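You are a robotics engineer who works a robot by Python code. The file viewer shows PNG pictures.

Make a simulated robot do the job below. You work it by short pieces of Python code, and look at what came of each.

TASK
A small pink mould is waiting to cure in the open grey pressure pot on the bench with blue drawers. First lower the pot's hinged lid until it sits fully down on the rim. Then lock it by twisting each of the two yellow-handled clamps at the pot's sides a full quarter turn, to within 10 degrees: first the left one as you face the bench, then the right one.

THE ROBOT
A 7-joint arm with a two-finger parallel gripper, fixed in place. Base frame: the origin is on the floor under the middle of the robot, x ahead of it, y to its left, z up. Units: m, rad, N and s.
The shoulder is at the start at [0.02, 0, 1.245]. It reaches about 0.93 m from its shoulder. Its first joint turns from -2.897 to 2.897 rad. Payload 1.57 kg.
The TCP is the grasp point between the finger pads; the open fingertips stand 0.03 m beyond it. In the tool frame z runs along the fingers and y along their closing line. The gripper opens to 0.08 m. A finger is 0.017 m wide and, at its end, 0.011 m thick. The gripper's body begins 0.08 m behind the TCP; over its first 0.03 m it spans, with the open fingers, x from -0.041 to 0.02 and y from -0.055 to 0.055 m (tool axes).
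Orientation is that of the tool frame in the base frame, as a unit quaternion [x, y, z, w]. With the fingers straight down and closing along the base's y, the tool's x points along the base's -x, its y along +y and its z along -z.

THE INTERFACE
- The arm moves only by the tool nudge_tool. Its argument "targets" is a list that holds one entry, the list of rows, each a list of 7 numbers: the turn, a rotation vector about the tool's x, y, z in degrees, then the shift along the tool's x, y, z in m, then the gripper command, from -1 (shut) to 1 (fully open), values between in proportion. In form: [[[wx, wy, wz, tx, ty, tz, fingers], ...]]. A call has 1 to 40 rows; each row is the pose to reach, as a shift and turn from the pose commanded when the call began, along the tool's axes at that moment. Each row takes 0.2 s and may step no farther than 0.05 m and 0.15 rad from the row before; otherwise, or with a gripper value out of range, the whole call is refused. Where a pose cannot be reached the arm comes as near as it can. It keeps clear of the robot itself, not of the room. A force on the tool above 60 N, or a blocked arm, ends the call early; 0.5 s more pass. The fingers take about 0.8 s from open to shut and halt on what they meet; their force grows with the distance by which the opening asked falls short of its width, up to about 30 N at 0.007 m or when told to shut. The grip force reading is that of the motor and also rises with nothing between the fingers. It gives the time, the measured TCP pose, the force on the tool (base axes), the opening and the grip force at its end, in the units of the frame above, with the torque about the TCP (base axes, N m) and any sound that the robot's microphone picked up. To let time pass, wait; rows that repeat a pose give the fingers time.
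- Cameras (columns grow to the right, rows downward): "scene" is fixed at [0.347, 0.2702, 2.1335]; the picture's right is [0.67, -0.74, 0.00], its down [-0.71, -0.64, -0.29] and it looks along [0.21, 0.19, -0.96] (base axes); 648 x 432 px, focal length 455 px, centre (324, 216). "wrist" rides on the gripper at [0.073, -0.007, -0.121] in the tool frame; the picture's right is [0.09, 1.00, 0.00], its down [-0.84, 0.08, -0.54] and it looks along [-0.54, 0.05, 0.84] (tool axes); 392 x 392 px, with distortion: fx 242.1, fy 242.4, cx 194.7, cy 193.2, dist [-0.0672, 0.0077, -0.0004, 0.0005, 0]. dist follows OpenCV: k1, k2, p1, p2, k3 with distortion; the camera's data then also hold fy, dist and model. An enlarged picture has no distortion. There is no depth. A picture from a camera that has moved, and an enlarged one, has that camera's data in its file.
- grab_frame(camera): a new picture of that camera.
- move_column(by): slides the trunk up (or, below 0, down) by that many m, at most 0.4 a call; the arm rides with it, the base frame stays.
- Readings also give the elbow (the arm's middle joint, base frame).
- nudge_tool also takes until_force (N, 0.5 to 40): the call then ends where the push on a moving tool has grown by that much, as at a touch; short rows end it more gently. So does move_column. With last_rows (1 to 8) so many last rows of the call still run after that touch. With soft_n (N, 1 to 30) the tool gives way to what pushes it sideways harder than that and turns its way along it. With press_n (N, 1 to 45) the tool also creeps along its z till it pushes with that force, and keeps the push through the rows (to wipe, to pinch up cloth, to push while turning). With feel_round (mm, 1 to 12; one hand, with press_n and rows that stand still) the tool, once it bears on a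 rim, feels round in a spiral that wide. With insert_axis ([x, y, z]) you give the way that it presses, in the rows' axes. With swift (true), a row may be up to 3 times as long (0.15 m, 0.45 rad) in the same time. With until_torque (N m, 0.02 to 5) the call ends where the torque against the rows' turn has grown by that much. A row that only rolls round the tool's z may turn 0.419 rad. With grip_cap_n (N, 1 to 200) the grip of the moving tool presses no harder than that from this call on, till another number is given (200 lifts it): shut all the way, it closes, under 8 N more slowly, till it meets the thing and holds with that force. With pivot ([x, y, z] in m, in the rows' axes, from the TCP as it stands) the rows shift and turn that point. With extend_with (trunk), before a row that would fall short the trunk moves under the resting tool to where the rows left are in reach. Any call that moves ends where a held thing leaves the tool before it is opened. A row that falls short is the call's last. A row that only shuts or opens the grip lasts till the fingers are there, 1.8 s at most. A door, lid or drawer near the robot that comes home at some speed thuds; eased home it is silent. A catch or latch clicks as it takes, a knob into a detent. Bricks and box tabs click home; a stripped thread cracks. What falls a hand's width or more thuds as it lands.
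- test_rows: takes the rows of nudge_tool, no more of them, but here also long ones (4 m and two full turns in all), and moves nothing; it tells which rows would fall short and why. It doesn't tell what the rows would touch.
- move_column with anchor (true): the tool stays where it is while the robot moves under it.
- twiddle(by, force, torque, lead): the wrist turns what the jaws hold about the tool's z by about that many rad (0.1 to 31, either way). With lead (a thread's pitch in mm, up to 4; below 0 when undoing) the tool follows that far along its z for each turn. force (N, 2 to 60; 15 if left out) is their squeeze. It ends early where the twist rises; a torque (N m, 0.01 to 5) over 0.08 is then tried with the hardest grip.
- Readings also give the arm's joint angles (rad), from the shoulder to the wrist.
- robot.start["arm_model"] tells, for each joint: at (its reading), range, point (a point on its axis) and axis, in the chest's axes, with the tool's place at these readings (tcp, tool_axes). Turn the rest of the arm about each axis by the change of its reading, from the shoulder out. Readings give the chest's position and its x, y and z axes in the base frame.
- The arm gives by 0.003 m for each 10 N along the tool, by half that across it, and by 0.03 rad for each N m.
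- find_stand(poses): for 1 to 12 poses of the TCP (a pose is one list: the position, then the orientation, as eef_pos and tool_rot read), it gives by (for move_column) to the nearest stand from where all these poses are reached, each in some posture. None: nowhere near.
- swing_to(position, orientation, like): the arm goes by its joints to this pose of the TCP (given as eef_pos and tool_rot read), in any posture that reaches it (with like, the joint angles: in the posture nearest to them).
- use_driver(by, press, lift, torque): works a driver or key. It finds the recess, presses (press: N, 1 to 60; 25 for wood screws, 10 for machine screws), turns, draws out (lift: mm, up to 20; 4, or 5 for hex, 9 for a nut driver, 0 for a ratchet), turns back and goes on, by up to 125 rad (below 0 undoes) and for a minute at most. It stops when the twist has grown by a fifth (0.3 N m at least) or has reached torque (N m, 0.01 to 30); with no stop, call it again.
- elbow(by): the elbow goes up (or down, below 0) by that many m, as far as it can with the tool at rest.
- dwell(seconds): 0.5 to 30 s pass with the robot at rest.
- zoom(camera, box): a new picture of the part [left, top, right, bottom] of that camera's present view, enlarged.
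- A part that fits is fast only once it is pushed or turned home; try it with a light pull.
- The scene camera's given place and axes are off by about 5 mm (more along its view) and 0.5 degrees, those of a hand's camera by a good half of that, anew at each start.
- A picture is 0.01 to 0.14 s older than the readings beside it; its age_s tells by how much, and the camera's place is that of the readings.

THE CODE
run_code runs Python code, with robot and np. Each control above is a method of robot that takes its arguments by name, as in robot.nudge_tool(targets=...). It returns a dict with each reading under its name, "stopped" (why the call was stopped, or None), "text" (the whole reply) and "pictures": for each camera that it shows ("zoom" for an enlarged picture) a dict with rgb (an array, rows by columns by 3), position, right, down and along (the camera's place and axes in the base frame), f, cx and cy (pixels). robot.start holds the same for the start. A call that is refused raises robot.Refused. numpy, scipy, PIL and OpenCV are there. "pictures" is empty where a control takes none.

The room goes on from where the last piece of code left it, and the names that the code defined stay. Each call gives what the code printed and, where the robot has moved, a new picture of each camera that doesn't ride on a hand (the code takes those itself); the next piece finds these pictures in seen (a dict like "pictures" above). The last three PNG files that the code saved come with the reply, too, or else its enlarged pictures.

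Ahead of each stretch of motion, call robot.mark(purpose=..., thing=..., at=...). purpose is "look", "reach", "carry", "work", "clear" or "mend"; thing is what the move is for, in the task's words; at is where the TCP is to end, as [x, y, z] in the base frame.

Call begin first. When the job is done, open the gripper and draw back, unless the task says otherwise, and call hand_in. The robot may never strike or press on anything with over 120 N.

Request:
begin()

```text
The code runs in /workdir/runs/start0.
time: 0.0
eef_pos: [0.0703, 0.3257, 1.4513]
tool_rot: [0.0, 1.0, 0.0, 0.0]
force: [0.7, -0.6, 0.9]
torque: [-0.03, -0.01, -0.01]
finger_gap: 0.08
grip_force: 0.1
joint angles: [-1.672, -0.112, -0.222, 1.576, -0.024, 1.676, 1.449]
elbow: [0.0269, -0.0065, 1.6056]
trunk travel left (down, up): [-0.425, 0.055]
chest position: [0.0008, -0.0007, 1.2446]
chest axes: [[1.0, 0.0, 0.0], [0.0, 1.0, 0.0], [0.0, 0.0, 1.0]]
at 0 s; pictures: scene
```

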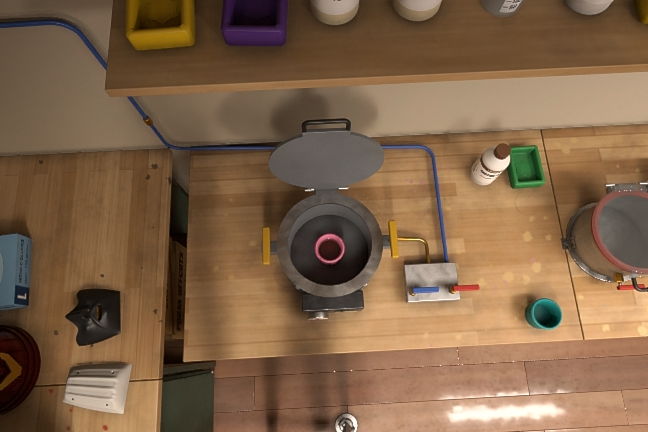

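```python
import numpy as np, cv2
from PIL import Image
print({k:v for k,v in robot.start.items() if k not in('pictures',)})
p=robot.start['pictures']['scene']
print({k:v for k,v in p.items() if k!='rgb'})
z=robot.zoom(camera='scene',box=[240,100,440,340])
Image.fromarray(z['pictures']['zoom']['rgb']).save('z1.png')
print({k:v for k,v in z['pictures']['zoom'].items() if k!='rgb'}, z['pictures']['zoom']['rgb'].shape)
w=robot.grab_frame(camera='wrist')
Image.fromarray(w['pictures']['wrist']['rgb']).save('w0.png')
print({k:v for k,v in w['pictures']['wrist'].items() if k!='rgb'})
```

```text
{'stopped': None, 'text': 'time: 0.0\neef_pos: [0.0703, 0.3257, 1.4513]\ntool_rot: [0.0, 1.0, 0.0, 0.0]\nforce: [0.7, -0.6, 0.9]\ntorque: [-0.03, -0.01, -0.01]\nfinger_gap: 0.08\ngrip_force: 0.1\njoint angles: [-1.672, -0.112, -0.222, 1.576, -0.024, 1.676, 1.449]\nelbow: [0.0269, -0.0065, 1.6056]\ntrunk travel left (down, up): [-0.425, 0.055]\nchest position: [0.0008, -0.0007, 1.2446]\nchest axes: [[1.0, 0.0, 0.0], [0.0, 1.0, 0.0], [0.0, 0.0, 1.0]]', 'time': 0.0, 'eef_pos': [0.0703, 0.3257, 1.4513], 'tool_rot': [0.0, 1.0, 0.0, 0.0], 'force': [0.7, -0.6, 0.9], 'torque': [-0.03, -0.01, -0.01], 'finger_gap': 0.08, 'grip_force': 0.1, 'joint angles': [-1.672, -0.112, -0.222, 1.576, -0.024, 1.676, 1.449], 'elbow': [0.0269, -0.0065, 1.6056], 'trunk travel left (down, up)': [-0.425, 0.055], 'chest position': [0.0008, -0.0007, 1.2446], 'chest axes': [[1.0, 0.0, 0.0], [0.0, 1.0, 0.0], [0.0, 0.0, 1.0]], 'arm_model': {'at': [-1.67255, -0.11188, -0.22201, 1.57586, -0.02478, 1.67482, 1.4495], 'range': [[-2.86234, 2.86234], [-1.46608, 2.05949], [-2.56563, 2.56563], [0.03491, 2.56563], [-2.86234, 2.86234], [-2.00713, 2.00713], [-3.00197, 3.00197]], 'point': [[0.02, 0.0, -0.14], [0.02, 0.0, 0.0], [0.0212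, -0.012, 0.1073], [0.0282, -0.0062, 0.3615], [0.0417, 0.0976, 0.4068], [0.0696, 0.3258, 0.4308], [0.0696, 0.3258, 0.3608]], 'axis': [[0.0, 0.0, -1.0], [-0.9948, -0.1016, 0.0], [0.0113, -0.111, 0.9938], [-0.9926, 0.1185, 0.0246], [0.1204, 0.9873, 0.1038], [-0.9926, 0.1211, 0.0], [0.0, 0.0, -1.0]], 'slides': [False, False, False, False, False, False, False], 'tcp': [0.0696, 0.3258, 0.2058], 'tool_axes': [[-1.0, 0.0001, 0.0], [0.0001, 1.0, 0.0], [0.0, 0.0, -1.0]]}}
{'position': array([0.347 , 0.2702, 2.1335]), 'right': array([ 0.67  , -0.7424,  0.    ]), 'down': array([-0.7107, -0.6414, -0.2892]), 'along': array([ 0.2147,  0.1938, -0.9573]), 'f': 454.8, 'cx': 324.0, 'cy': 216.0, 'age_s': 0.032}
{'position': array([0.347 , 0.2702, 2.1335]), 'right': array([ 0.67  , -0.7424,  0.    ]), 'down': array([-0.7107, -0.6414, -0.2892]), 'along': array([ 0.2147,  0.1938, -0.9573]), 'f': 818.7, 'cx': 295.2, 'cy': 208.8, 'age_s': 0.032} (432, 648, 3)
{'position': array([-0.0039,  0.3196,  1.5716]), 'right': array([-9.240e-02,  9.958e-01, -5.000e-04]), 'down': array([0.8374, 0.078 , 0.5411]), 'along': array([ 0.5388,  0.0496, -0.841 ]), 'f': 242.1, 'cx': 194.7, 'cy': 193.2, 'fy': 242.4, 'dist': array([-0.0672,  0.0077, -0.0004,  0.0005,  0.    ]), 'model': 'radial', 'age_s': 0.024}
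at 0 s; pictures: z1.png, w0.png
```

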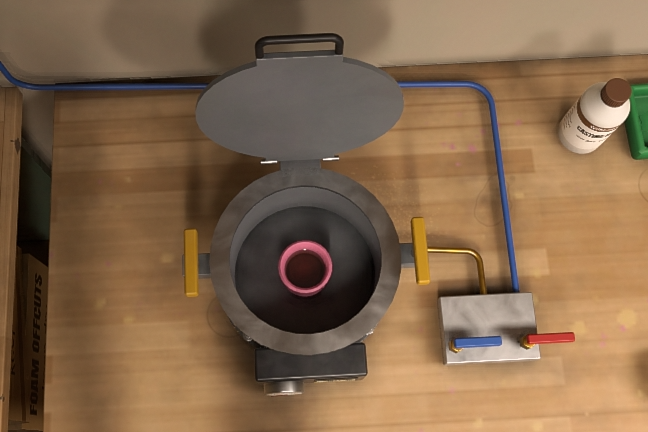

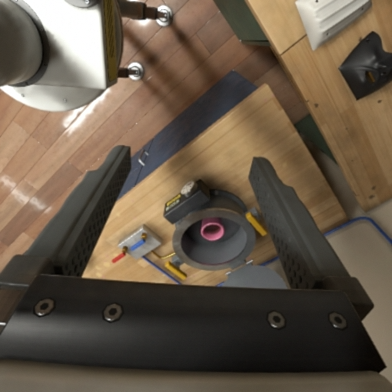

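```python
def zm(cam,box,name=None):
    z=robot.zoom(camera=cam,box=box)['pictures']['zoom']
    if name: Image.fromarray(z['rgb']).save(name)
    print(name,{k:(np.round(v,4).tolist() if isinstance(v,np.ndarray) else v) for k,v in z.items() if k!='rgb'},z['rgb'].shape)
    return z
sA=zm('scene',[255,105,405,205],'sA.png')
sB=zm('scene',[250,190,412,298],'sB.png')
wA=zm('wrist',[155,170,295,310],'wA.png')
```

```text
sA.png {'position': [0.347, 0.2702, 2.1335], 'right': [0.67, -0.7424, 0.0], 'down': [-0.7107, -0.6414, -0.2892], 'along': [0.2147, 0.1938, -0.9573], 'f': 1964.8, 'cx': 298.1, 'cy': 479.5, 'age_s': 0.032} (432, 648, 3)
sB.png {'position': [0.347, 0.2702, 2.1335], 'right': [0.67, -0.7424, 0.0], 'down': [-0.7107, -0.6414, -0.2892], 'along': [0.2147, 0.1938, -0.9573], 'f': 1819.2, 'cx': 296.0, 'cy': 104.0, 'age_s': 0.032} (432, 648, 3)
wA.png {'position': [-0.0039, 0.3196, 1.5716], 'right': [-0.0924, 0.9958, -0.0005], 'down': [0.8374, 0.078, 0.5411], 'along': [0.5388, 0.0496, -0.841], 'f': 661.3, 'cx': 110.4, 'cy': 64.2, 'age_s': 0.024} (392, 392, 3)
at 0 s; pictures: sA.png, sB.png, wA.png
```

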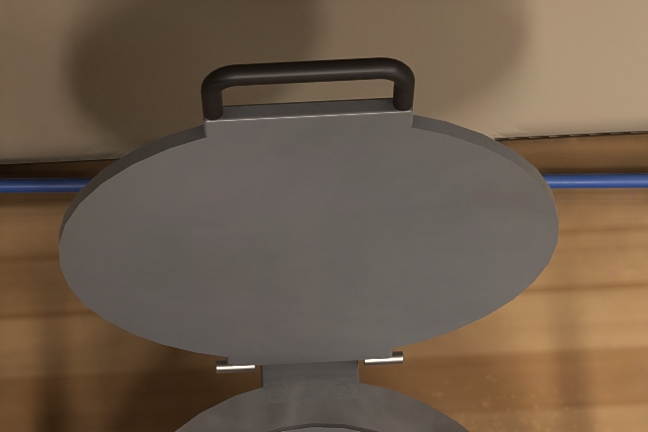

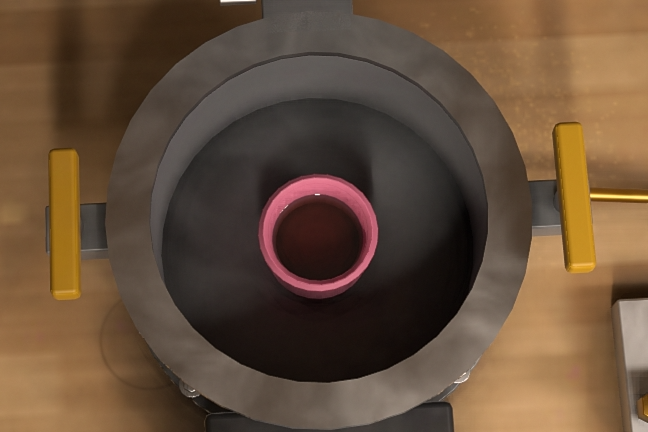

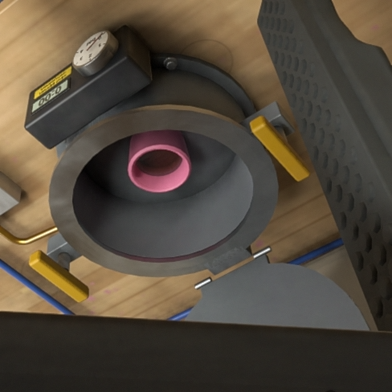

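```python
sL=zm('scene',[240,212,330,272],'sL.png')
sR=zm('scene',[350,210,440,270],'sR.png')
wL=zm('wrist',[225,195,285,255])
wR=zm('wrist',[155,240,215,300])
Image.fromarray(np.hstack([wL['rgb'],wR['rgb']])).resize((1568,784),Image.LANCZOS).save('wLR.png')
```

```text
sL.png {'position': [0.347, 0.2702, 2.1335], 'right': [0.67, -0.7424, 0.0], 'down': [-0.7107, -0.6414, -0.2892], 'along': [0.2147, 0.1938, -0.9573], 'f': 3274.6, 'cx': 604.8, 'cy': 28.8, 'age_s': 0.032} (432, 648, 3)
sR.png {'position': [0.347, 0.2702, 2.1335], 'right': [0.67, -0.7424, 0.0], 'down': [-0.7107, -0.6414, -0.2892], 'along': [0.2147, 0.1938, -0.9573], 'f': 3274.6, 'cx': -187.2, 'cy': 43.2, 'age_s': 0.032} (432, 648, 3)
None {'position': [-0.0039, 0.3196, 1.5716], 'right': [-0.0924, 0.9958, -0.0005], 'down': [0.8374, 0.078, 0.5411], 'along': [0.5388, 0.0496, -0.841], 'f': 1550.2, 'cx': -194.4, 'cy': -10.1, 'age_s': 0.024} (392, 392, 3)
None {'position': [-0.0039, 0.3196, 1.5716], 'right': [-0.0924, 0.9958, -0.0005], 'down': [0.8374, 0.078, 0.5411], 'along': [0.5388, 0.0496, -0.841], 'f': 1543.5, 'cx': 259.1, 'cy': -298.8, 'age_s': 0.024} (392, 392, 3)
at 0 s; pictures: sL.png, sR.png, wLR.png
```

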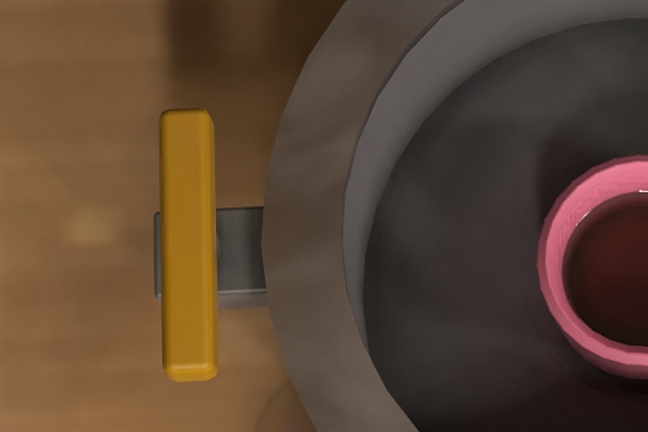

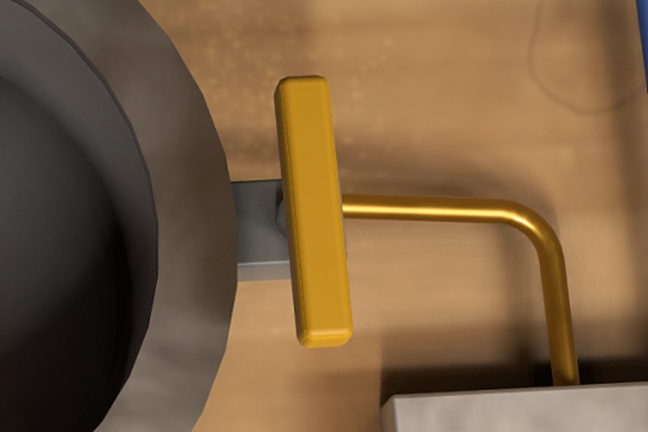

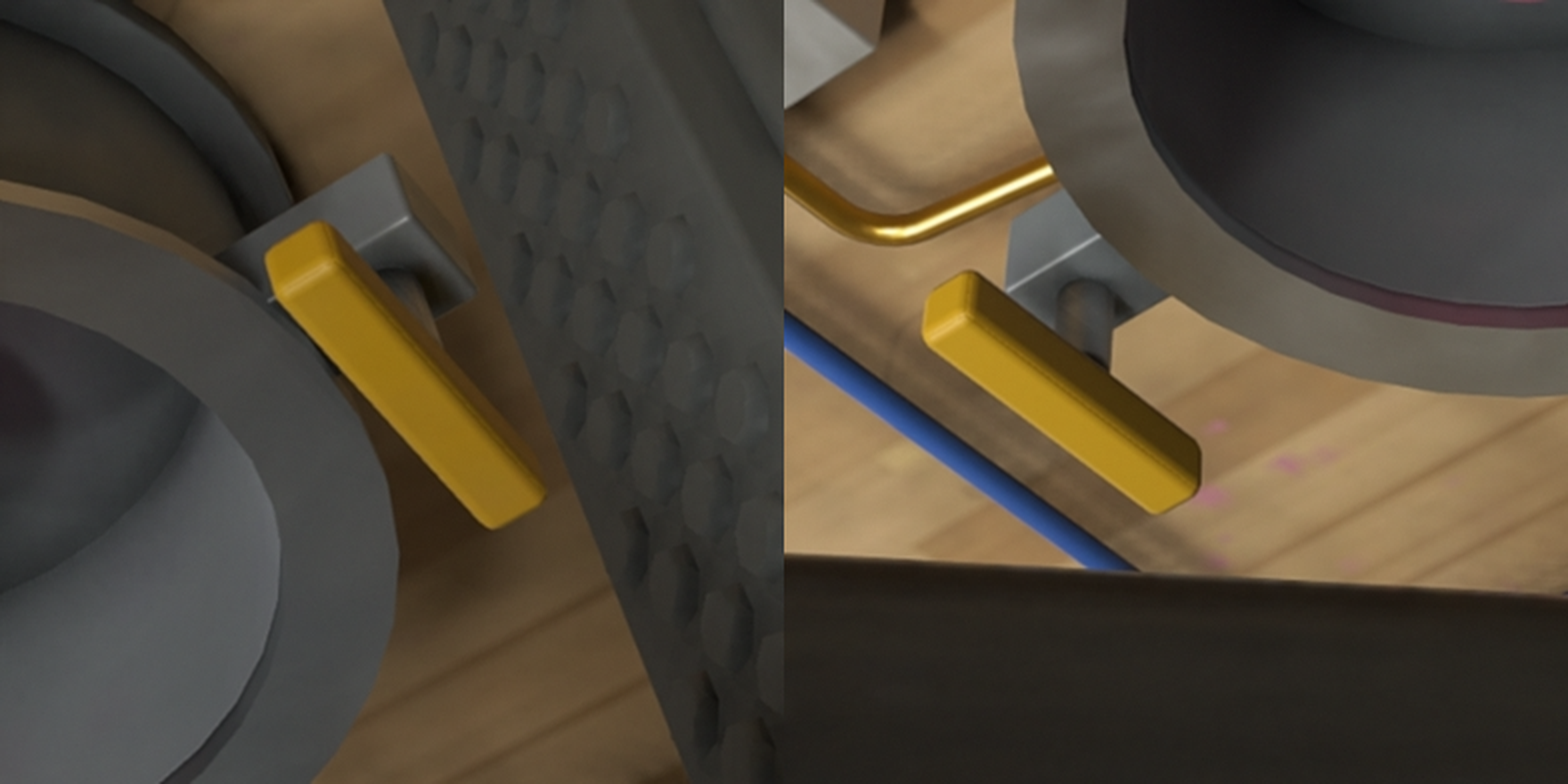

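```python
def ray(p,u,v):
    if 'dist' in p and p.get('dist') is not None:
        K=np.array([[p['f'],0,p['cx']],[0,p['fy'],p['cy']],[0,0,1]])
        x,y=cv2.undistortPoints(np.array([[[u,v]]],float),K,np.array(p['dist']))[0,0]
    else:
        x=(u-p['cx'])/p['f']; y=(v-p['cy'])/p['f']
    d=np.array(p['along'])+x*np.array(p['right'])+y*np.array(p['down'])
    return np.array(p['position']),d/np.linalg.norm(d)
def tri(*obs):
    A=np.zeros((3,3));b=np.zeros(3);rs=[ray(*o) for o in obs]
    for o,d in rs:
        M=np.eye(3)-np.outer(d,d);A+=M;b+=M@o
    X=np.linalg.solve(A,b)
    return X,[float(np.linalg.norm(np.cross(X-o,d))) for o,d in rs]
def proj(p,X):
    v=np.array(X)-np.array(p['position'])
    z=v@p['along'];x=v@p['right']/z;y=v@p['down']/z
    if 'dist' in p and p.get('dist') is not None:
        k=p['dist'];r2=x*x+y*y;s=1+k[0]*r2+k[1]*r2*r2
        x,y=x*s+2*k[2]*x*y+k[3]*(r2+2*x*x),y*s+k[2]*(r2+2*y*y)+2*k[3]*x*y
        return np.array([p['cx']+p['f']*x,p['cy']+p['fy']*y])
    return np.array([p['cx']+p['f']*x,p['cy']+p['f']*y])
def onz(p,u,v,z):
    o,d=ray(p,u,v);return o+d*(z-o[2])/d[2]
np.set_printoptions(precision=4,suppress=True)
pts={
'Lnear':tri((sL,191,367),(wL,303/2,279/2)),
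'Lfar':tri((sL,185,112),(wL,505/2,519/2)),
'Rnear':tri((sR,327,334),(wR,(945-784)/2,330/2)),
'Rfar':tri((sR,303,78),(wR,(1172-784)/2,503/2)),
'HL':tri((sA,217,369),(wA,270,249)),
'HR':tri((sA,402,356),(wA,196,286)),
'mould':tri((sB,318,232),(wA,160,168)),
}
for k,v in pts.items(): print(k,v[0],np.round(v[1],4))
```

```text
Lnear [0.4111 0.516  1.025 ] [0.0028 0.0028]
Lfar [0.4747 0.5787 1.028 ] [0.004 0.004]
Rnear [0.6346 0.2895 1.0314] [0.0035 0.0035]
Rfar [0.7002 0.3533 1.0297] [0.0041 0.0041]
HL [0.6216 0.5822 0.9967] [0.0027 0.0027]
HR [0.7053 0.5031 0.9927] [0.0038 0.0038]
mould [0.56   0.439  0.9291] [0.0033 0.0033]
at 0 s; pictures: none, as the robot has not moved
```

```python
Lc=(pts['Lnear'][0]+pts['Lfar'][0])/2; Rc=(pts['Rnear'][0]+pts['Rfar'][0])/2
C=(Lc+Rc)/2; a=(Rc-Lc); a[2]=0; print(Lc,Rc,C,np.linalg.norm(a)); a/=np.linalg.norm(a); b=np.cross([0,0,1],a); print(a,b)
for z in (0.98,0.99,1.0):
    P=np.array([onz(sB,u,v,z) for u,v in [(106,235),(532,205),(325,429),(160,86),(455,67),(165,370),(480,350)]])
    A=np.c_[2*P[:,:2],np.ones(len(P))];s=np.linalg.lstsq(A,(P[:,:2]**2).sum(1),rcond=None)[0]
    print('scene',z,s[:2],np.sqrt(s[2]+s[0]**2+s[1]**2))
    P=np.array([onz(wA,u,v,z) for u,v in [(49,200),(278,188),(160,277),(165,110),(90,253),(250,243),(245,128)]])
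    A=np.c_[2*P[:,:2],np.ones(len(P))];s=np.linalg.lstsq(A,(P[:,:2]**2).sum(1),rcond=None)[0]
    print('wrist',z,s[:2],np.sqrt(s[2]+s[0]**2+s[1]**2))
sH=zm('scene',[292,108,364,156],'sH.png')
sG=zm('scene',[292,168,364,216],'sG.png')
wH=zm('wrist',[210,235,290,315]); Image.fromarray(wH['rgb']).resize((784,784),Image.LANCZOS).save('wH.png')
```

```text
[0.4429 0.5473 1.0265] [0.6674 0.3214 1.0305] [0.5551 0.4344 1.0285] 0.3185057111229482
[ 0.7048 -0.7094  0.    ] [ 0.7094  0.7048 -0.    ]
scene 0.98 [0.5585 0.4424] 0.13769435631528987
wrist 0.98 [0.5652 0.4386] 0.13847944509710464
scene 0.99 [0.5566 0.4409] 0.1365006471144632
wrist 0.99 [0.5555 0.4366] 0.13613868368572732
scene 1.0 [0.5548 0.4394] 0.13530693791363899
wrist 1.0 [0.5459 0.4346] 0.13379792227434958
sH.png {'position': [0.347, 0.2702, 2.1335], 'right': [0.67, -0.7424, 0.0], 'down': [-0.7107, -0.6414, -0.2892], 'along': [0.2147, 0.1938, -0.9573], 'f': 4093.3, 'cx': 288.0, 'cy': 972.0, 'age_s': 0.032} (432, 648, 3)
sG.png {'position': [0.347, 0.2702, 2.1335], 'right': [0.67, -0.7424, 0.0], 'down': [-0.7107, -0.6414, -0.2892], 'along': [0.2147, 0.1938, -0.9573], 'f': 4093.3, 'cx': 288.0, 'cy': 432.0, 'age_s': 0.032} (432, 648, 3)
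None {'position': [-0.0039, 0.3196, 1.5716], 'right': [-0.0924, 0.9958, -0.0005], 'down': [0.8374, 0.078, 0.5411], 'along': [0.5388, 0.0496, -0.841], 'f': 1139.3, 'cx': -70.6, 'cy': -197.0, 'age_s': 0.024} (392, 392, 3)
at 0 s; pictures: sH.png, sG.png, wH.png
```

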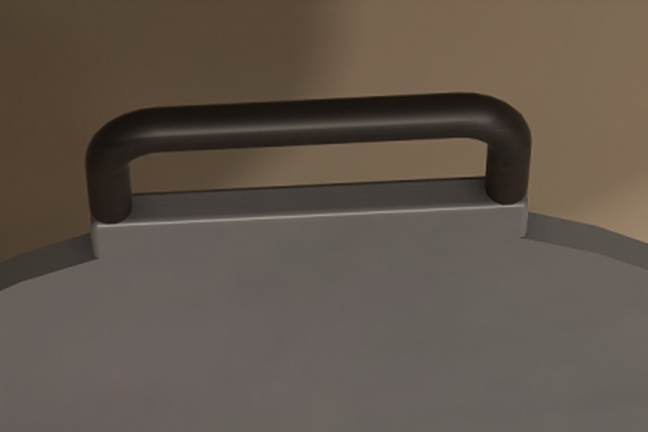

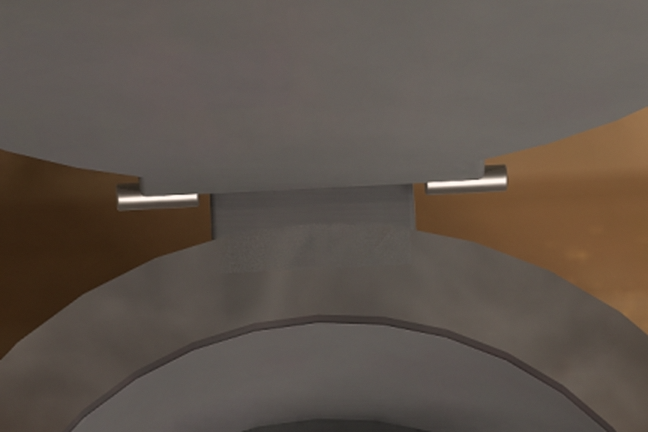

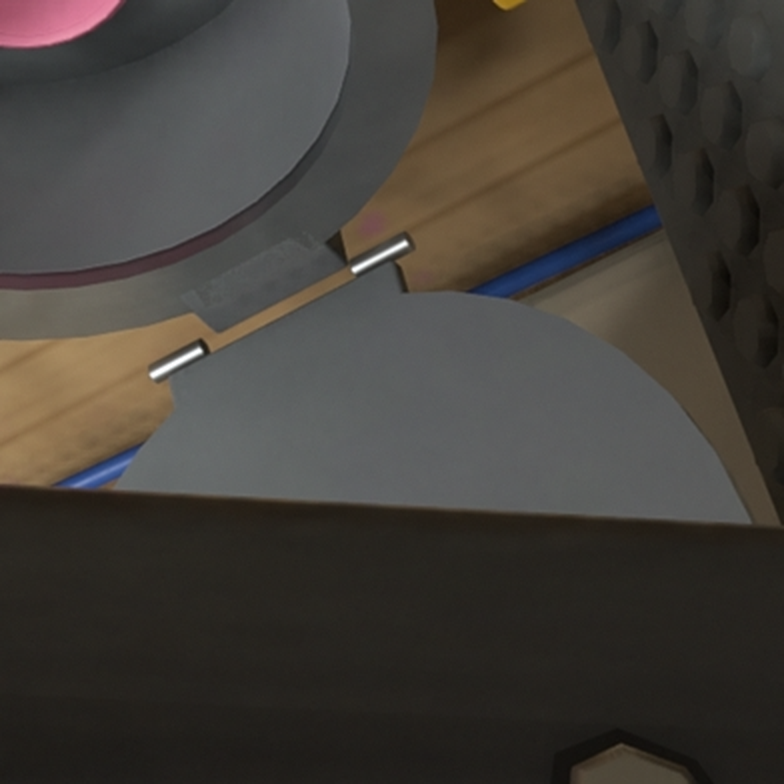

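```python
from scipy.optimize import least_squares
HL=tri((sG,118,198),(wH,411/2,241/2)); HR=tri((sG,507,178),(wH,152/2,375/2)); print(HL,HR)
H=(HL[0]+HR[0])/2
Z=np.array([0,0,1.])
obsS=[(sA,59,252),(sA,558,228),(sH,97,258),(sH,526,237),(sH,0,291),(sH,647,268),(sG,0,149),(sG,140,177),(sG,484,160),(sG,647,107)]
obsW=[(wH,204,146.5),(wH,250,149.5),(wH,310,173),(wH,375,260),(wH,60,242.5),(wH,86.5,206)]
# per-camera hinge point: nearest point on that camera's ray
def near(o,X):
    p,d=ray(*o);return p+d*((X-p)@d)
Hs=(near((sG,118,198),HL[0])+near((sG,507,178),HR[0]))/2
Hw=(near((wH,411/2,241/2),HL[0])+near((wH,152/2,375/2),HR[0]))/2
print(H,Hs,Hw)
def res(x):
    th,d,off,sa,R=x
    r=-b*np.cos(th)+Z*np.sin(th); n=b*np.sin(th)+Z*np.cos(th)
    out=[]
    for HH,ob in((Hs,obsS),(Hw,obsW)):
        c=HH+r*d-n*off+a*sa
        for o in ob:
            p,dd=ray(*o);t=((c-p)@n)/(dd@n);out.append(np.linalg.norm(p+t*dd-c)-R)
    out.append((R-0.1365)*1)
    return out
f=least_squares(res,[1.8,0.15,0.005,0,0.1365]);print(f.x,np.degrees(f.x[0]),np.round(f.fun,4))
th,d,off,sa,R=f.x
r=-b*np.cos(th)+Z*np.sin(th); n=b*np.sin(th)+Z*np.cos(th)
def onlid(o,h,HH=Hs):
    p,dd=ray(*o);c=HH+n*h;t=((c-p)@n)/(dd@n);X=p+t*dd;return X,np.array([(X-HH)@a,(X-HH)@r,(X-HH)@n])
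for nm,o,h in [('tabL',(sH,93,226),-off),('tabR',(sH,527,204),-off),('postL',(sH,111,213),0.002),('postR',(sH,507,193),0.002),('bar',(sH,308,122),0.002),('bartop',(sH,308,100),0.002),('barbot',(sH,308,145),0.002)]:
    print(nm,onlid(o,h))
```

```text
(array([0.6228, 0.5837, 0.9947]), [0.0027118810828045785, 0.002711881082804475]) (array([0.704 , 0.5015, 0.9961]), [0.0034239055121688426, 0.003423905512168735])
[0.6634 0.5426 0.9954] [0.6629 0.5456 0.996 ] [0.6638 0.5396 0.9948]
[ 1.6509  0.1477  0.0035 -0.0015  0.1358] 94.58845614096697 [-0.0011  0.     -0.0006  0.0009 -0.0013  0.0009  0.0004  0.0003  0.0002
 -0.0002  0.0002 -0.0003  0.0013  0.0003 -0.002   0.0002 -0.0007]
tabL (array([0.6407, 0.5956, 1.2829]), array([-0.0512,  0.2875, -0.0035]))
tabR (array([0.7111, 0.5249, 1.2842]), array([ 0.0487,  0.2889, -0.0035]))
postL (array([0.6473, 0.5964, 1.2788]), array([-0.047 ,  0.2839,  0.002 ]))
postR (array([0.712 , 0.5314, 1.28  ]), array([0.0446, 0.2851, 0.002 ]))
bar (array([0.6814, 0.566 , 1.3128]), array([-0.0015,  0.318 ,  0.002 ]))
bartop (array([0.6818, 0.5665, 1.3215]), array([-0.0015,  0.3268,  0.002 ]))
barbot (array([0.6808, 0.5654, 1.3036]), array([-0.0015,  0.3087,  0.002 ]))
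at 0 s; pictures: none, as the robot has not moved
```

```python
sT=zm('scene',[290,275,380,335],'sT.png')
wT=zm('wrist',[158,172,222,236]); Image.fromarray(wT['rgb']).resize((784,784),Image.LANCZOS).save('wT.png')
```

```text
sT.png {'position': [0.347, 0.2702, 2.1335], 'right': [0.67, -0.7424, 0.0], 'down': [-0.7107, -0.6414, -0.2892], 'along': [0.2147, 0.1938, -0.9573], 'f': 3274.6, 'cx': 244.8, 'cy': -424.8, 'age_s': 0.032} (432, 648, 3)
None {'position': [-0.0039, 0.3196, 1.5716], 'right': [-0.0924, 0.9958, -0.0005], 'down': [0.8374, 0.078, 0.5411], 'along': [0.5388, 0.0496, -0.841], 'f': 1476.7, 'cx': 224.9, 'cy': 129.6, 'age_s': 0.024} (392, 392, 3)
at 0 s; pictures: sT.png, wT.png
```

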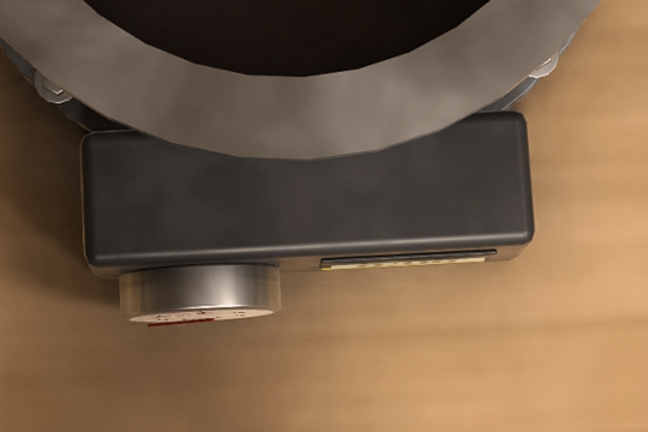

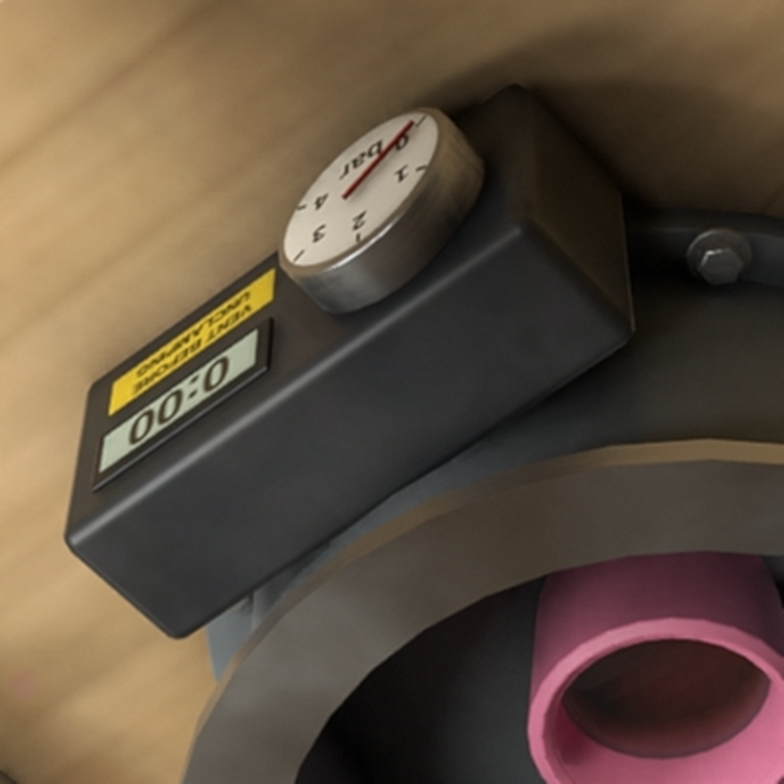

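```python
from scipy.spatial.transform import Rotation as Rot, Slerp
for nm,o1,o2 in [('boxFL',(sT,90,260),(wT,523/2,228/2)),('boxFR',(sT,530,238),(wT,70/2,541/2)),('boxBR',(sT,523,115),(wT,178/2,636/2))]:
    X,e=tri(o1,o2);print(nm,X,e,(X-H)@a,(X-H)@b)
state=dict(robot.start)
cmdP=np.array(state['eef_pos']);cmdR=Rot.from_quat(state['tool_rot'])
def rows_for(poses,P0=None,R0=None):
    P0=cmdP if P0 is None else P0;R0=cmdR if R0 is None else R0
    out=[]
    for P,Rr,g in poses:
        out.append([*np.degrees((R0.inv()*Rr).as_rotvec()).tolist(),*R0.inv().apply(np.array(P)-P0).tolist(),float(g)])
    return [out]
def Rlid(pitch):
    p=np.radians(pitch);z=b*np.cos(p)-Z*np.sin(p);x=-a;return Rot.from_matrix(np.c_[x,np.cross(z,x),z])
bar0=np.array([0.682,0.563,1.313])
Rb=np.linalg.norm([ (bar0-H)@b,(bar0-H)@Z]);th0=np.arctan2((bar0-H)@Z,-(bar0-H)@b);print(Rb,np.degrees(th0))
for pitch in (20,25,30,35):
    Rg=Rlid(pitch);zt=Rg.apply([0,0,1])
    poses=[(bar0-zt*0.12,Rg,0),(bar0-zt*0.016,Rg,0)]+[(H+Rb*(-b*np.cos(t)+Z*np.sin(t))-zt*0.016,Rg,0) for t in np.linspace(th0,0,8)]
    print(pitch,robot.test_rows(targets=rows_for(poses))['text'])
def Rdown(az):
    x=np.array([np.cos(np.radians(az)),np.sin(np.radians(az)),0]);z=-Z;return Rot.from_matrix(np.c_[x,np.cross(z,x),z])
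for nm,c in(('L',Lc),('R',Rc)):
    print(nm,robot.test_rows(targets=rows_for([(c+Z*0.014,Rdown(az),0) for az in (225,180,135)]))['text'])
    print(robot.find_stand(poses=[[*(c+Z*0.014).tolist(),*Rdown(225).as_quat().tolist()]])['text'])
```

```text
boxFL [0.3871 0.3775 0.9445] [0.0034371440115714066, 0.0034371440115712622] -0.07750658482415834 -0.31237365875917555
boxFR [0.4979 0.2663 0.9441] [0.0031581975552982104, 0.0031581975552982706] 0.0793967017179998 -0.3121887782169511
boxBR [0.5298 0.2966 0.9423] [0.003212223320067982, 0.003212223320067949] 0.08034374742031936 -0.2681589735335755
0.31879802502557264 94.96239191237086
20 every row is in reach
25 every row is in reach
30 every row is in reach
35 every row is in reach
L every row is in reach
by: None
R would fall short: row 1, 2, 3 (row 1: the arm is stretched; short by 0.027 m and 0.035 rad; no clear posture reaches the last pose from here; it does with the tool turned by [0.367, -0.367, 0.0] rad about the base axes; with extend_with the robot looks for a place from which the rows are in reach)
by: None
at 0 s; pictures: scene
```

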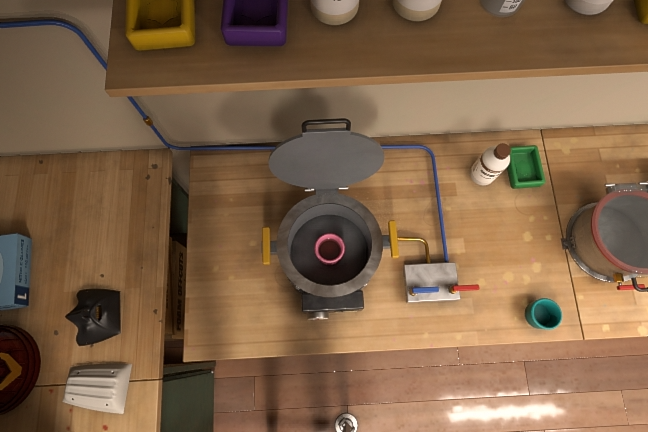

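```python
def gcmd(gap): return float(np.clip(-1+2*gap/0.08,-1,1))
cmdG=1.0
def show(r):
    print({k:r.get(k) for k in ('time','eef_pos','tool_rot','force','torque','finger_gap','grip_force','joint angles','elbow','chest position','stopped')})
    extra=[l for l in r['text'].split('\n') if l.split(':')[0] not in ('time','eef_pos','tool_rot','force','torque','finger_gap','grip_force','joint angles','elbow','chest position','chest axes','trunk travel left (down, up)')]
    if extra: print('\n'.join(extra))
def go(poses,**kw):
    global cmdP,cmdR,cmdG,last
    r=robot.nudge_tool(targets=rows_for(poses),**kw); last=r
    if r['stopped'] or any(k in kw for k in('soft_n','press_n')):
        cmdP=np.array(r['eef_pos']);cmdR=Rot.from_quat(r['tool_rot'])
    else:
        cmdP=np.array(poses[-1][0],float);cmdR=poses[-1][1]
    cmdG=poses[-1][2]
    show(r);print('cmd-meas',cmdP-np.array(r['eef_pos']),np.degrees((cmdR*Rot.from_quat(r['tool_rot']).inv()).as_rotvec()))
    return r
def ease(n):
    t=np.arange(1,n+1)/n;return t*t*(3-2*t)
def line(P,Rr,g,n,P0=None,R0=None,g0=None):
    P0=cmdP if P0 is None else P0;R0=cmdR if R0 is None else R0;g0=cmdG if g0 is None else g0
    sl=Slerp([0,1],Rot.concatenate([R0,Rr]))
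    return [(P0+(np.array(P)-P0)*s,sl(s),g0+(g-g0)*s) for s in ease(n)]
def wshot(name=None,scale=2):
    w=robot.grab_frame(camera='wrist')['pictures']['wrist']
    if name: Image.fromarray(w['rgb']).resize((392*scale,392*scale),Image.LANCZOS).save(name)
    return w
Rg=Rlid(30);zt=Rg.apply([0,0,1])
poses=line(bar0-zt*0.09,Rg,gcmd(0.026),20)
t=robot.test_rows(targets=rows_for(poses))['text'];print(t)
if 'every row' in t:
    robot.mark(purpose='reach',thing="the pot lid's handle",at=(bar0-zt*0.016).tolist())
    go(poses)
    w1=wshot('w1.png')
```

```text
every row is in reach
{'time': 4.5, 'eef_pos': [0.6254, 0.5055, 1.3562], 'tool_rot': [0.331, 0.801, 0.46, 0.191], 'force': [0.2, 0.2, -0.6], 'torque': [0.0, -0.04, -0.01], 'finger_gap': 0.026, 'grip_force': 0.0, 'joint angles': [-0.852, 0.712, -0.356, 1.072, 0.778, 0.421, 0.937], 'elbow': [0.1995, 0.1859, 1.4952], 'chest position': [0.0009, -0.0008, 1.2443], 'stopped': None}
joints allow a turn about the tool's z of: [2.269, -5.061]
cmd-meas [0.0013 0.0026 0.0018] [ 0.2213 -0.1032 -0.2373]
at 4 s; pictures: scene, w1.png
```

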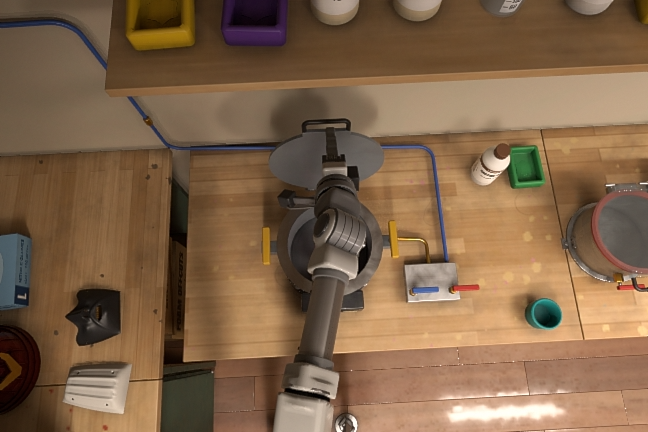

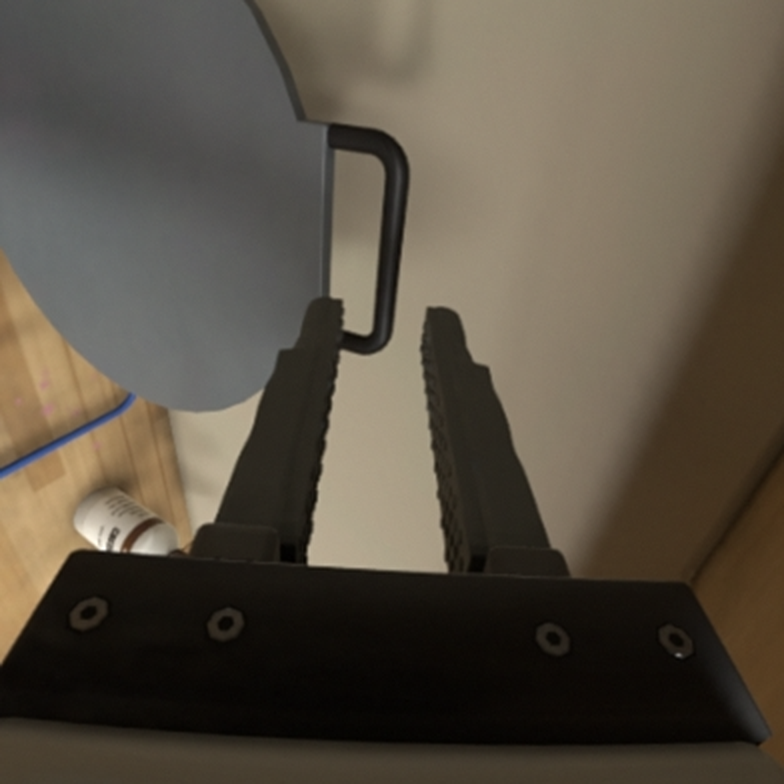

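```python
wB=zm('wrist',[125,50,255,180]); Image.fromarray(wB['rgb']).resize((980,980),Image.LANCZOS).save('wB.png')
r=robot.grab_frame(camera='wrist');print(r['text'])
```

```text
None {'position': [0.4983, 0.4813, 1.411], 'right': [0.2892, 0.4207, 0.8599], 'down': [0.2885, -0.8948, 0.3407], 'along': [0.9128, 0.1495, -0.3801], 'f': 708.2, 'cx': 210.4, 'cy': 430.5, 'age_s': 0.051} (392, 392, 3)
taken
at 4 s; pictures: wB.png
```

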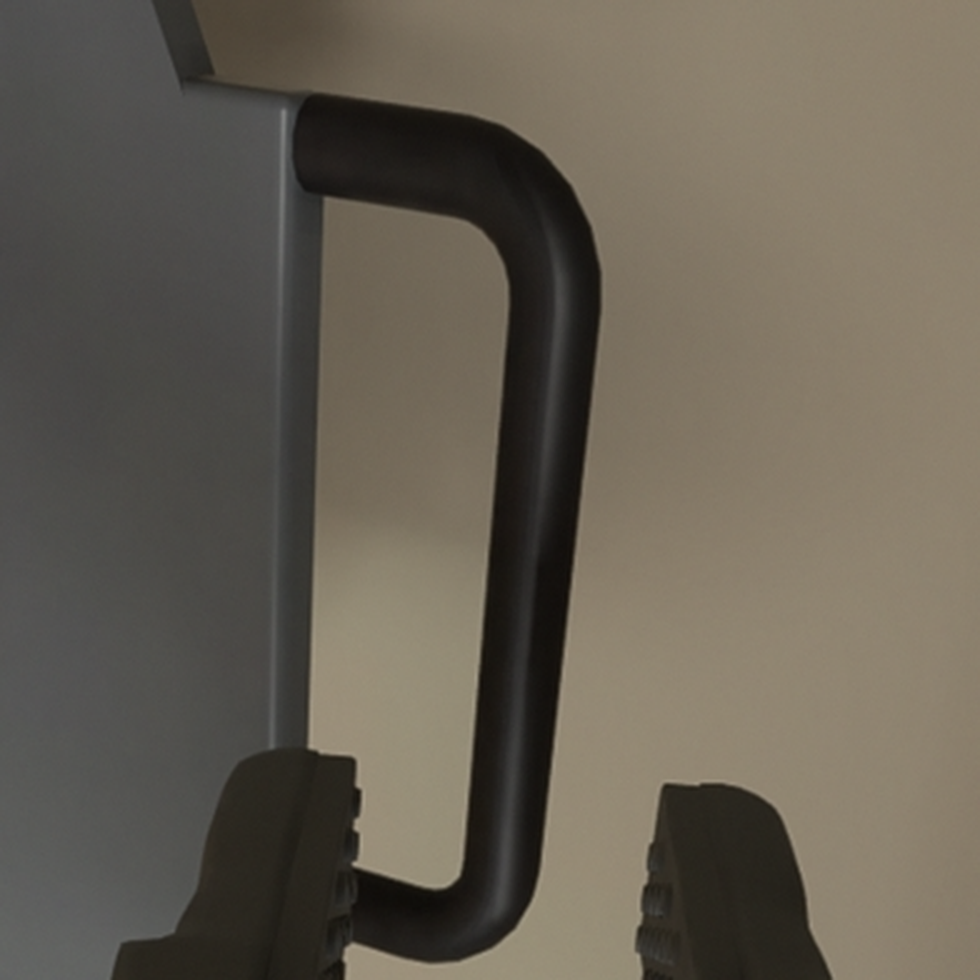

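```python
Pm=np.array(last['eef_pos']);Rm=Rot.from_quat(last['tool_rot'])
q={}
for nm,o1,o2 in [('cL',(sH,107,132),(wB,566/2.5,184/2.5)),('cR',(sH,510,113),(wB,498/2.5,937/2.5)),('pL',(sH,111,212),(wB,305/2.5,143/2.5)),('tabL',(sH,93,226),(wB,284/2.5,110/2.5)),('notchL',(sH,97,258),(wB,183/2.5,88/2.5))]:
    X,e=tri(o1,o2);Xw=near(o2,X);q[nm]=Xw;print(nm,X,np.round(e,4),'wristray',Xw,'tool',Rm.inv().apply(Xw-Pm), 'pot',(Xw-H)@a,(Xw-H)@b,(Xw-H)@Z)
barW=(q['cL']+q['cR'])/2;print(barW,np.linalg.norm(q['cL']-q['cR']),Rm.inv().apply(barW-Pm))
# finger tips as a check of the camera's mounting
for sgn,uv in((-1,(356,758)),(1,(664,786))):
    print(proj(wB,Pm+Rm.apply([0.0085,sgn*0.013,0.03]))*2.5,proj(wB,Pm+Rm.apply([-0.0085,sgn*0.013,0.03]))*2.5,uv)
```

```text
cL [0.6516 0.6011 1.3057] [0.0008 0.0008] wristray [0.6512 0.6018 1.3058] tool [0.0499 0.     0.0999] pot -0.05057139116240288 0.033056206402471526 0.3104360234840602
cR [0.7154 0.5345 1.3081] [0.0009 0.0009] wristray [0.7155 0.5336 1.3079] tool [-0.0438  0.0002  0.0965] pot 0.04312361221364615 0.030608347548101243 0.312473291065668
pL [0.6498 0.5996 1.2717] [0.0004 0.0004] wristray [0.6495 0.6    1.2718] tool [ 0.0498 -0.0306  0.1149] pot -0.05045411434324271 0.03058888199933494 0.2764040214372163
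tabL [0.6447 0.6001 1.2711] [0. 0.] wristray [0.6448 0.6    1.2711] tool [ 0.0532 -0.0329  0.1124] pot -0.05385808532152721 0.027266500460001515 0.27573689097719223
notchL [0.6439 0.5995 1.257 ] [0.0004 0.0004] wristray [0.6437 0.5999 1.257 ] tool [ 0.0539 -0.0455  0.1188] pot -0.054503012154566835 0.02637597799555071 0.2616322497638688
[0.6833 0.5677 1.3069] 0.09374911268810937 [0.003  0.0001 0.0982]
[389.9392 766.9542] [381.0984 932.1766] (356, 758)
[674.4678 791.3348] [650.4146 954.0198] (664, 786)
at 4 s; pictures: none, as the robot has not moved
```

```python
sF=zm('scene',[294,112,366,160]); im=sF['rgb'].copy()
for x in(-0.0085,0.0085):
    for y in (0.013,0.024,-0.013):
        uv=proj(sF,Pm+Rm.apply([x,y,0.03]));print(x,y,uv);cv2.circle(im,tuple(np.round(uv).astype(int).tolist()),2,(255,0,0),-1)
Image.fromarray(np.clip((im/255.)**0.7*255,0,255).astype(np.uint8)).resize((1296,864),Image.LANCZOS).save('sF.png')
```

```text
None {'position': [0.347, 0.2702, 2.1335], 'right': [0.67, -0.7424, 0.0], 'down': [-0.7107, -0.6414, -0.2892], 'along': [0.2147, 0.1938, -0.9573], 'f': 4093.3, 'cx': 270.0, 'cy': 936.0, 'age_s': 0.026} (432, 648, 3)
-0.0085 0.013 [358.4753 203.7228]
-0.0085 0.024 [357.8056 158.8064]
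-0.0085 -0.013 [360.013  306.8474]
0.0085 0.013 [277.922  207.5784]
0.0085 0.024 [276.5455 162.6836]
0.0085 -0.013 [281.0823 310.6524]
at 4 s; pictures: sF.png
```

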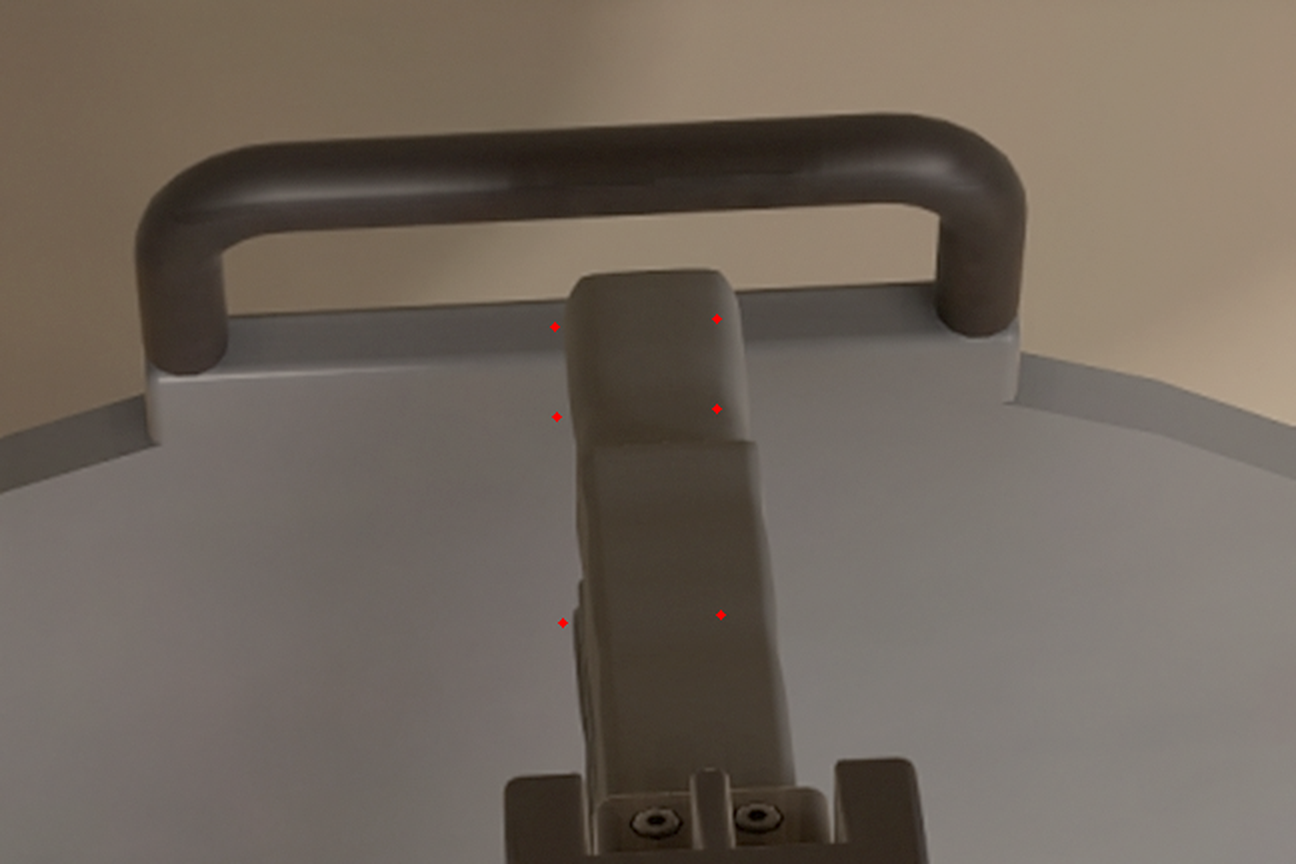

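```python
def corr(p,du,dv):
    p=dict(p);p['cx']=p['cx']+du*p['f'];p['cy']=p['cy']+dv*p['f'];return p
S=lambda p:corr(p,7/4093,-27/4093)
for wu in (0,-0.006,-0.012):
    Wc=lambda p:corr(p,wu,0)
    print('wu',wu)
    out={}
    for nm,o1,o2 in [('cL',(sH,107,132),(wB,566/2.5,184/2.5)),('cR',(sH,510,113),(wB,498/2.5,937/2.5)),('HL',(sG,118,198),(wH,411/2,241/2)),('HR',(sG,507,178),(wH,152/2,375/2)),('Ln',(sL,191,367),(wL,303/2,279/2)),('Rn',(sR,327,334),(wR,(945-784)/2,330/2))]:
        X,e=tri((S(o1[0]),*o1[1:]),(Wc(o2[0]),*o2[1:]));out[nm]=X;print(' ',nm,X,np.round(e,4))
    bb=(out['cL']+out['cR'])/2;hh=(out['HL']+out['HR'])/2
    print(' bar',bb,'tool',Rm.inv().apply(bb-Pm),'hinge',hh,'R',np.hypot((bb-hh)@b,(bb-hh)@Z),np.degrees(np.arctan2((bb-hh)@Z,-(bb-hh)@b)),'da',(bb-hh)@a)
```

```text
wu 0
  cL [0.6439 0.5954 1.311 ] [0.0005 0.0005]
  cR [0.7078 0.5314 1.3115] [0.0003 0.0003]
  HL [0.6129 0.5783 1.0038] [0.0015 0.0015]
  HR [0.6936 0.4973 1.0044] [0.0019 0.0019]
  Ln [0.4037 0.5113 1.0347] [0.0015 0.0015]
  Rn [0.6259 0.2879 1.0385] [0.0015 0.0015]
 bar [0.6758 0.5634 1.3112] tool [ 0.0053 -0.0003  0.0888] hinge [0.6532 0.5378 1.0041] R 0.3090125307592107 96.33215535814254 da -0.0022219228271862517
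wu -0.006
  cL [0.6432 0.5948 1.3127] [0.0007 0.0007]
  cR [0.707  0.5313 1.3131] [0.0007 0.0007]
  HL [0.6125 0.5808 1.0036] [0.0009 0.0009]
  HR [0.6936 0.5    1.0039] [0.0007 0.0007]
  Ln [0.4034 0.5133 1.0348] [0.0004 0.0004]
  Rn [0.6263 0.2903 1.0375] [0.0008 0.0008]
 bar [0.6751 0.5631 1.3129] tool [0.0056 0.0008 0.0873] hinge [0.6531 0.5404 1.0037] R 0.3108110323925434 95.84211298886994 da -0.0005551994772267059
wu -0.012
  cL [0.6425 0.5943 1.3144] [0.0008 0.0008]
  cR [0.7063 0.5312 1.3148] [0.0011 0.0011]
  HL [0.6121 0.5832 1.0035] [0.0033 0.0033]
  HR [0.6935 0.5027 1.0034] [0.0032 0.0032]
  Ln [0.403  0.5152 1.0349] [0.0024 0.0024]
  Rn [0.6268 0.2926 1.0366] [0.0032 0.0032]
 bar [0.6744 0.5628 1.3146] tool [0.0059 0.0019 0.0859] hinge [0.6528 0.5429 1.0035] R 0.31249319666345143 95.37773248160872 da 0.0011450373271594725
at 4 s; pictures: none, as the robot has not moved
```

```python
print('implied TCP',np.array(wB['position'])-Rm.apply([0.073,-0.007,-0.121]),Pm,cmdP)
bar1=np.array([0.6765,0.5635,1.3128])
tgt=bar1-zt*0.014
robot.mark(purpose='reach',thing="the pot lid's handle",at=tgt.tolist())
go(line(tgt,Rg,cmdG,6))
w2=wshot('w2.png')
wC=zm('wrist',[110,60,280,230]); Image.fromarray(wC['rgb']).resize((980,980),Image.LANCZOS).save('wC.png')
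```

```text
implied TCP [0.6264 0.5061 1.3562] [0.6254 0.5055 1.3562] [0.6267 0.5081 1.358 ]
{'time': 6.0, 'eef_pos': [0.668, 0.554, 1.3199], 'tool_rot': [0.332, 0.801, 0.46, 0.19], 'force': [-0.1, -0.1, 1.3], 'torque': [0.01, 0.0, 0.01], 'finger_gap': 0.0256, 'grip_force': 0.1, 'joint angles': [-0.82, 1.007, -0.438, 0.641, 0.742, 0.541, 1.133], 'elbow': [0.2502, 0.2252, 1.4091], 'chest position': [0.0007, -0.0009, 1.2444], 'stopped': None}
joints allow a turn about the tool's z of: [1.92, -4.712]
cmd-meas [-0.0001  0.001  -0.0001] [ 0.1611 -0.2477 -0.1985]
None {'position': [0.5397, 0.5315, 1.3753], 'right': [0.2889, 0.4202, 0.8602], 'down': [0.2877, -0.8951, 0.3407], 'along': [0.9131, 0.149, -0.3795], 'f': 542.5, 'cx': 195.4, 'cy': 307.6, 'age_s': 0.048} (392, 392, 3)
at 6 s; pictures: scene, w2.png, wC.png
```

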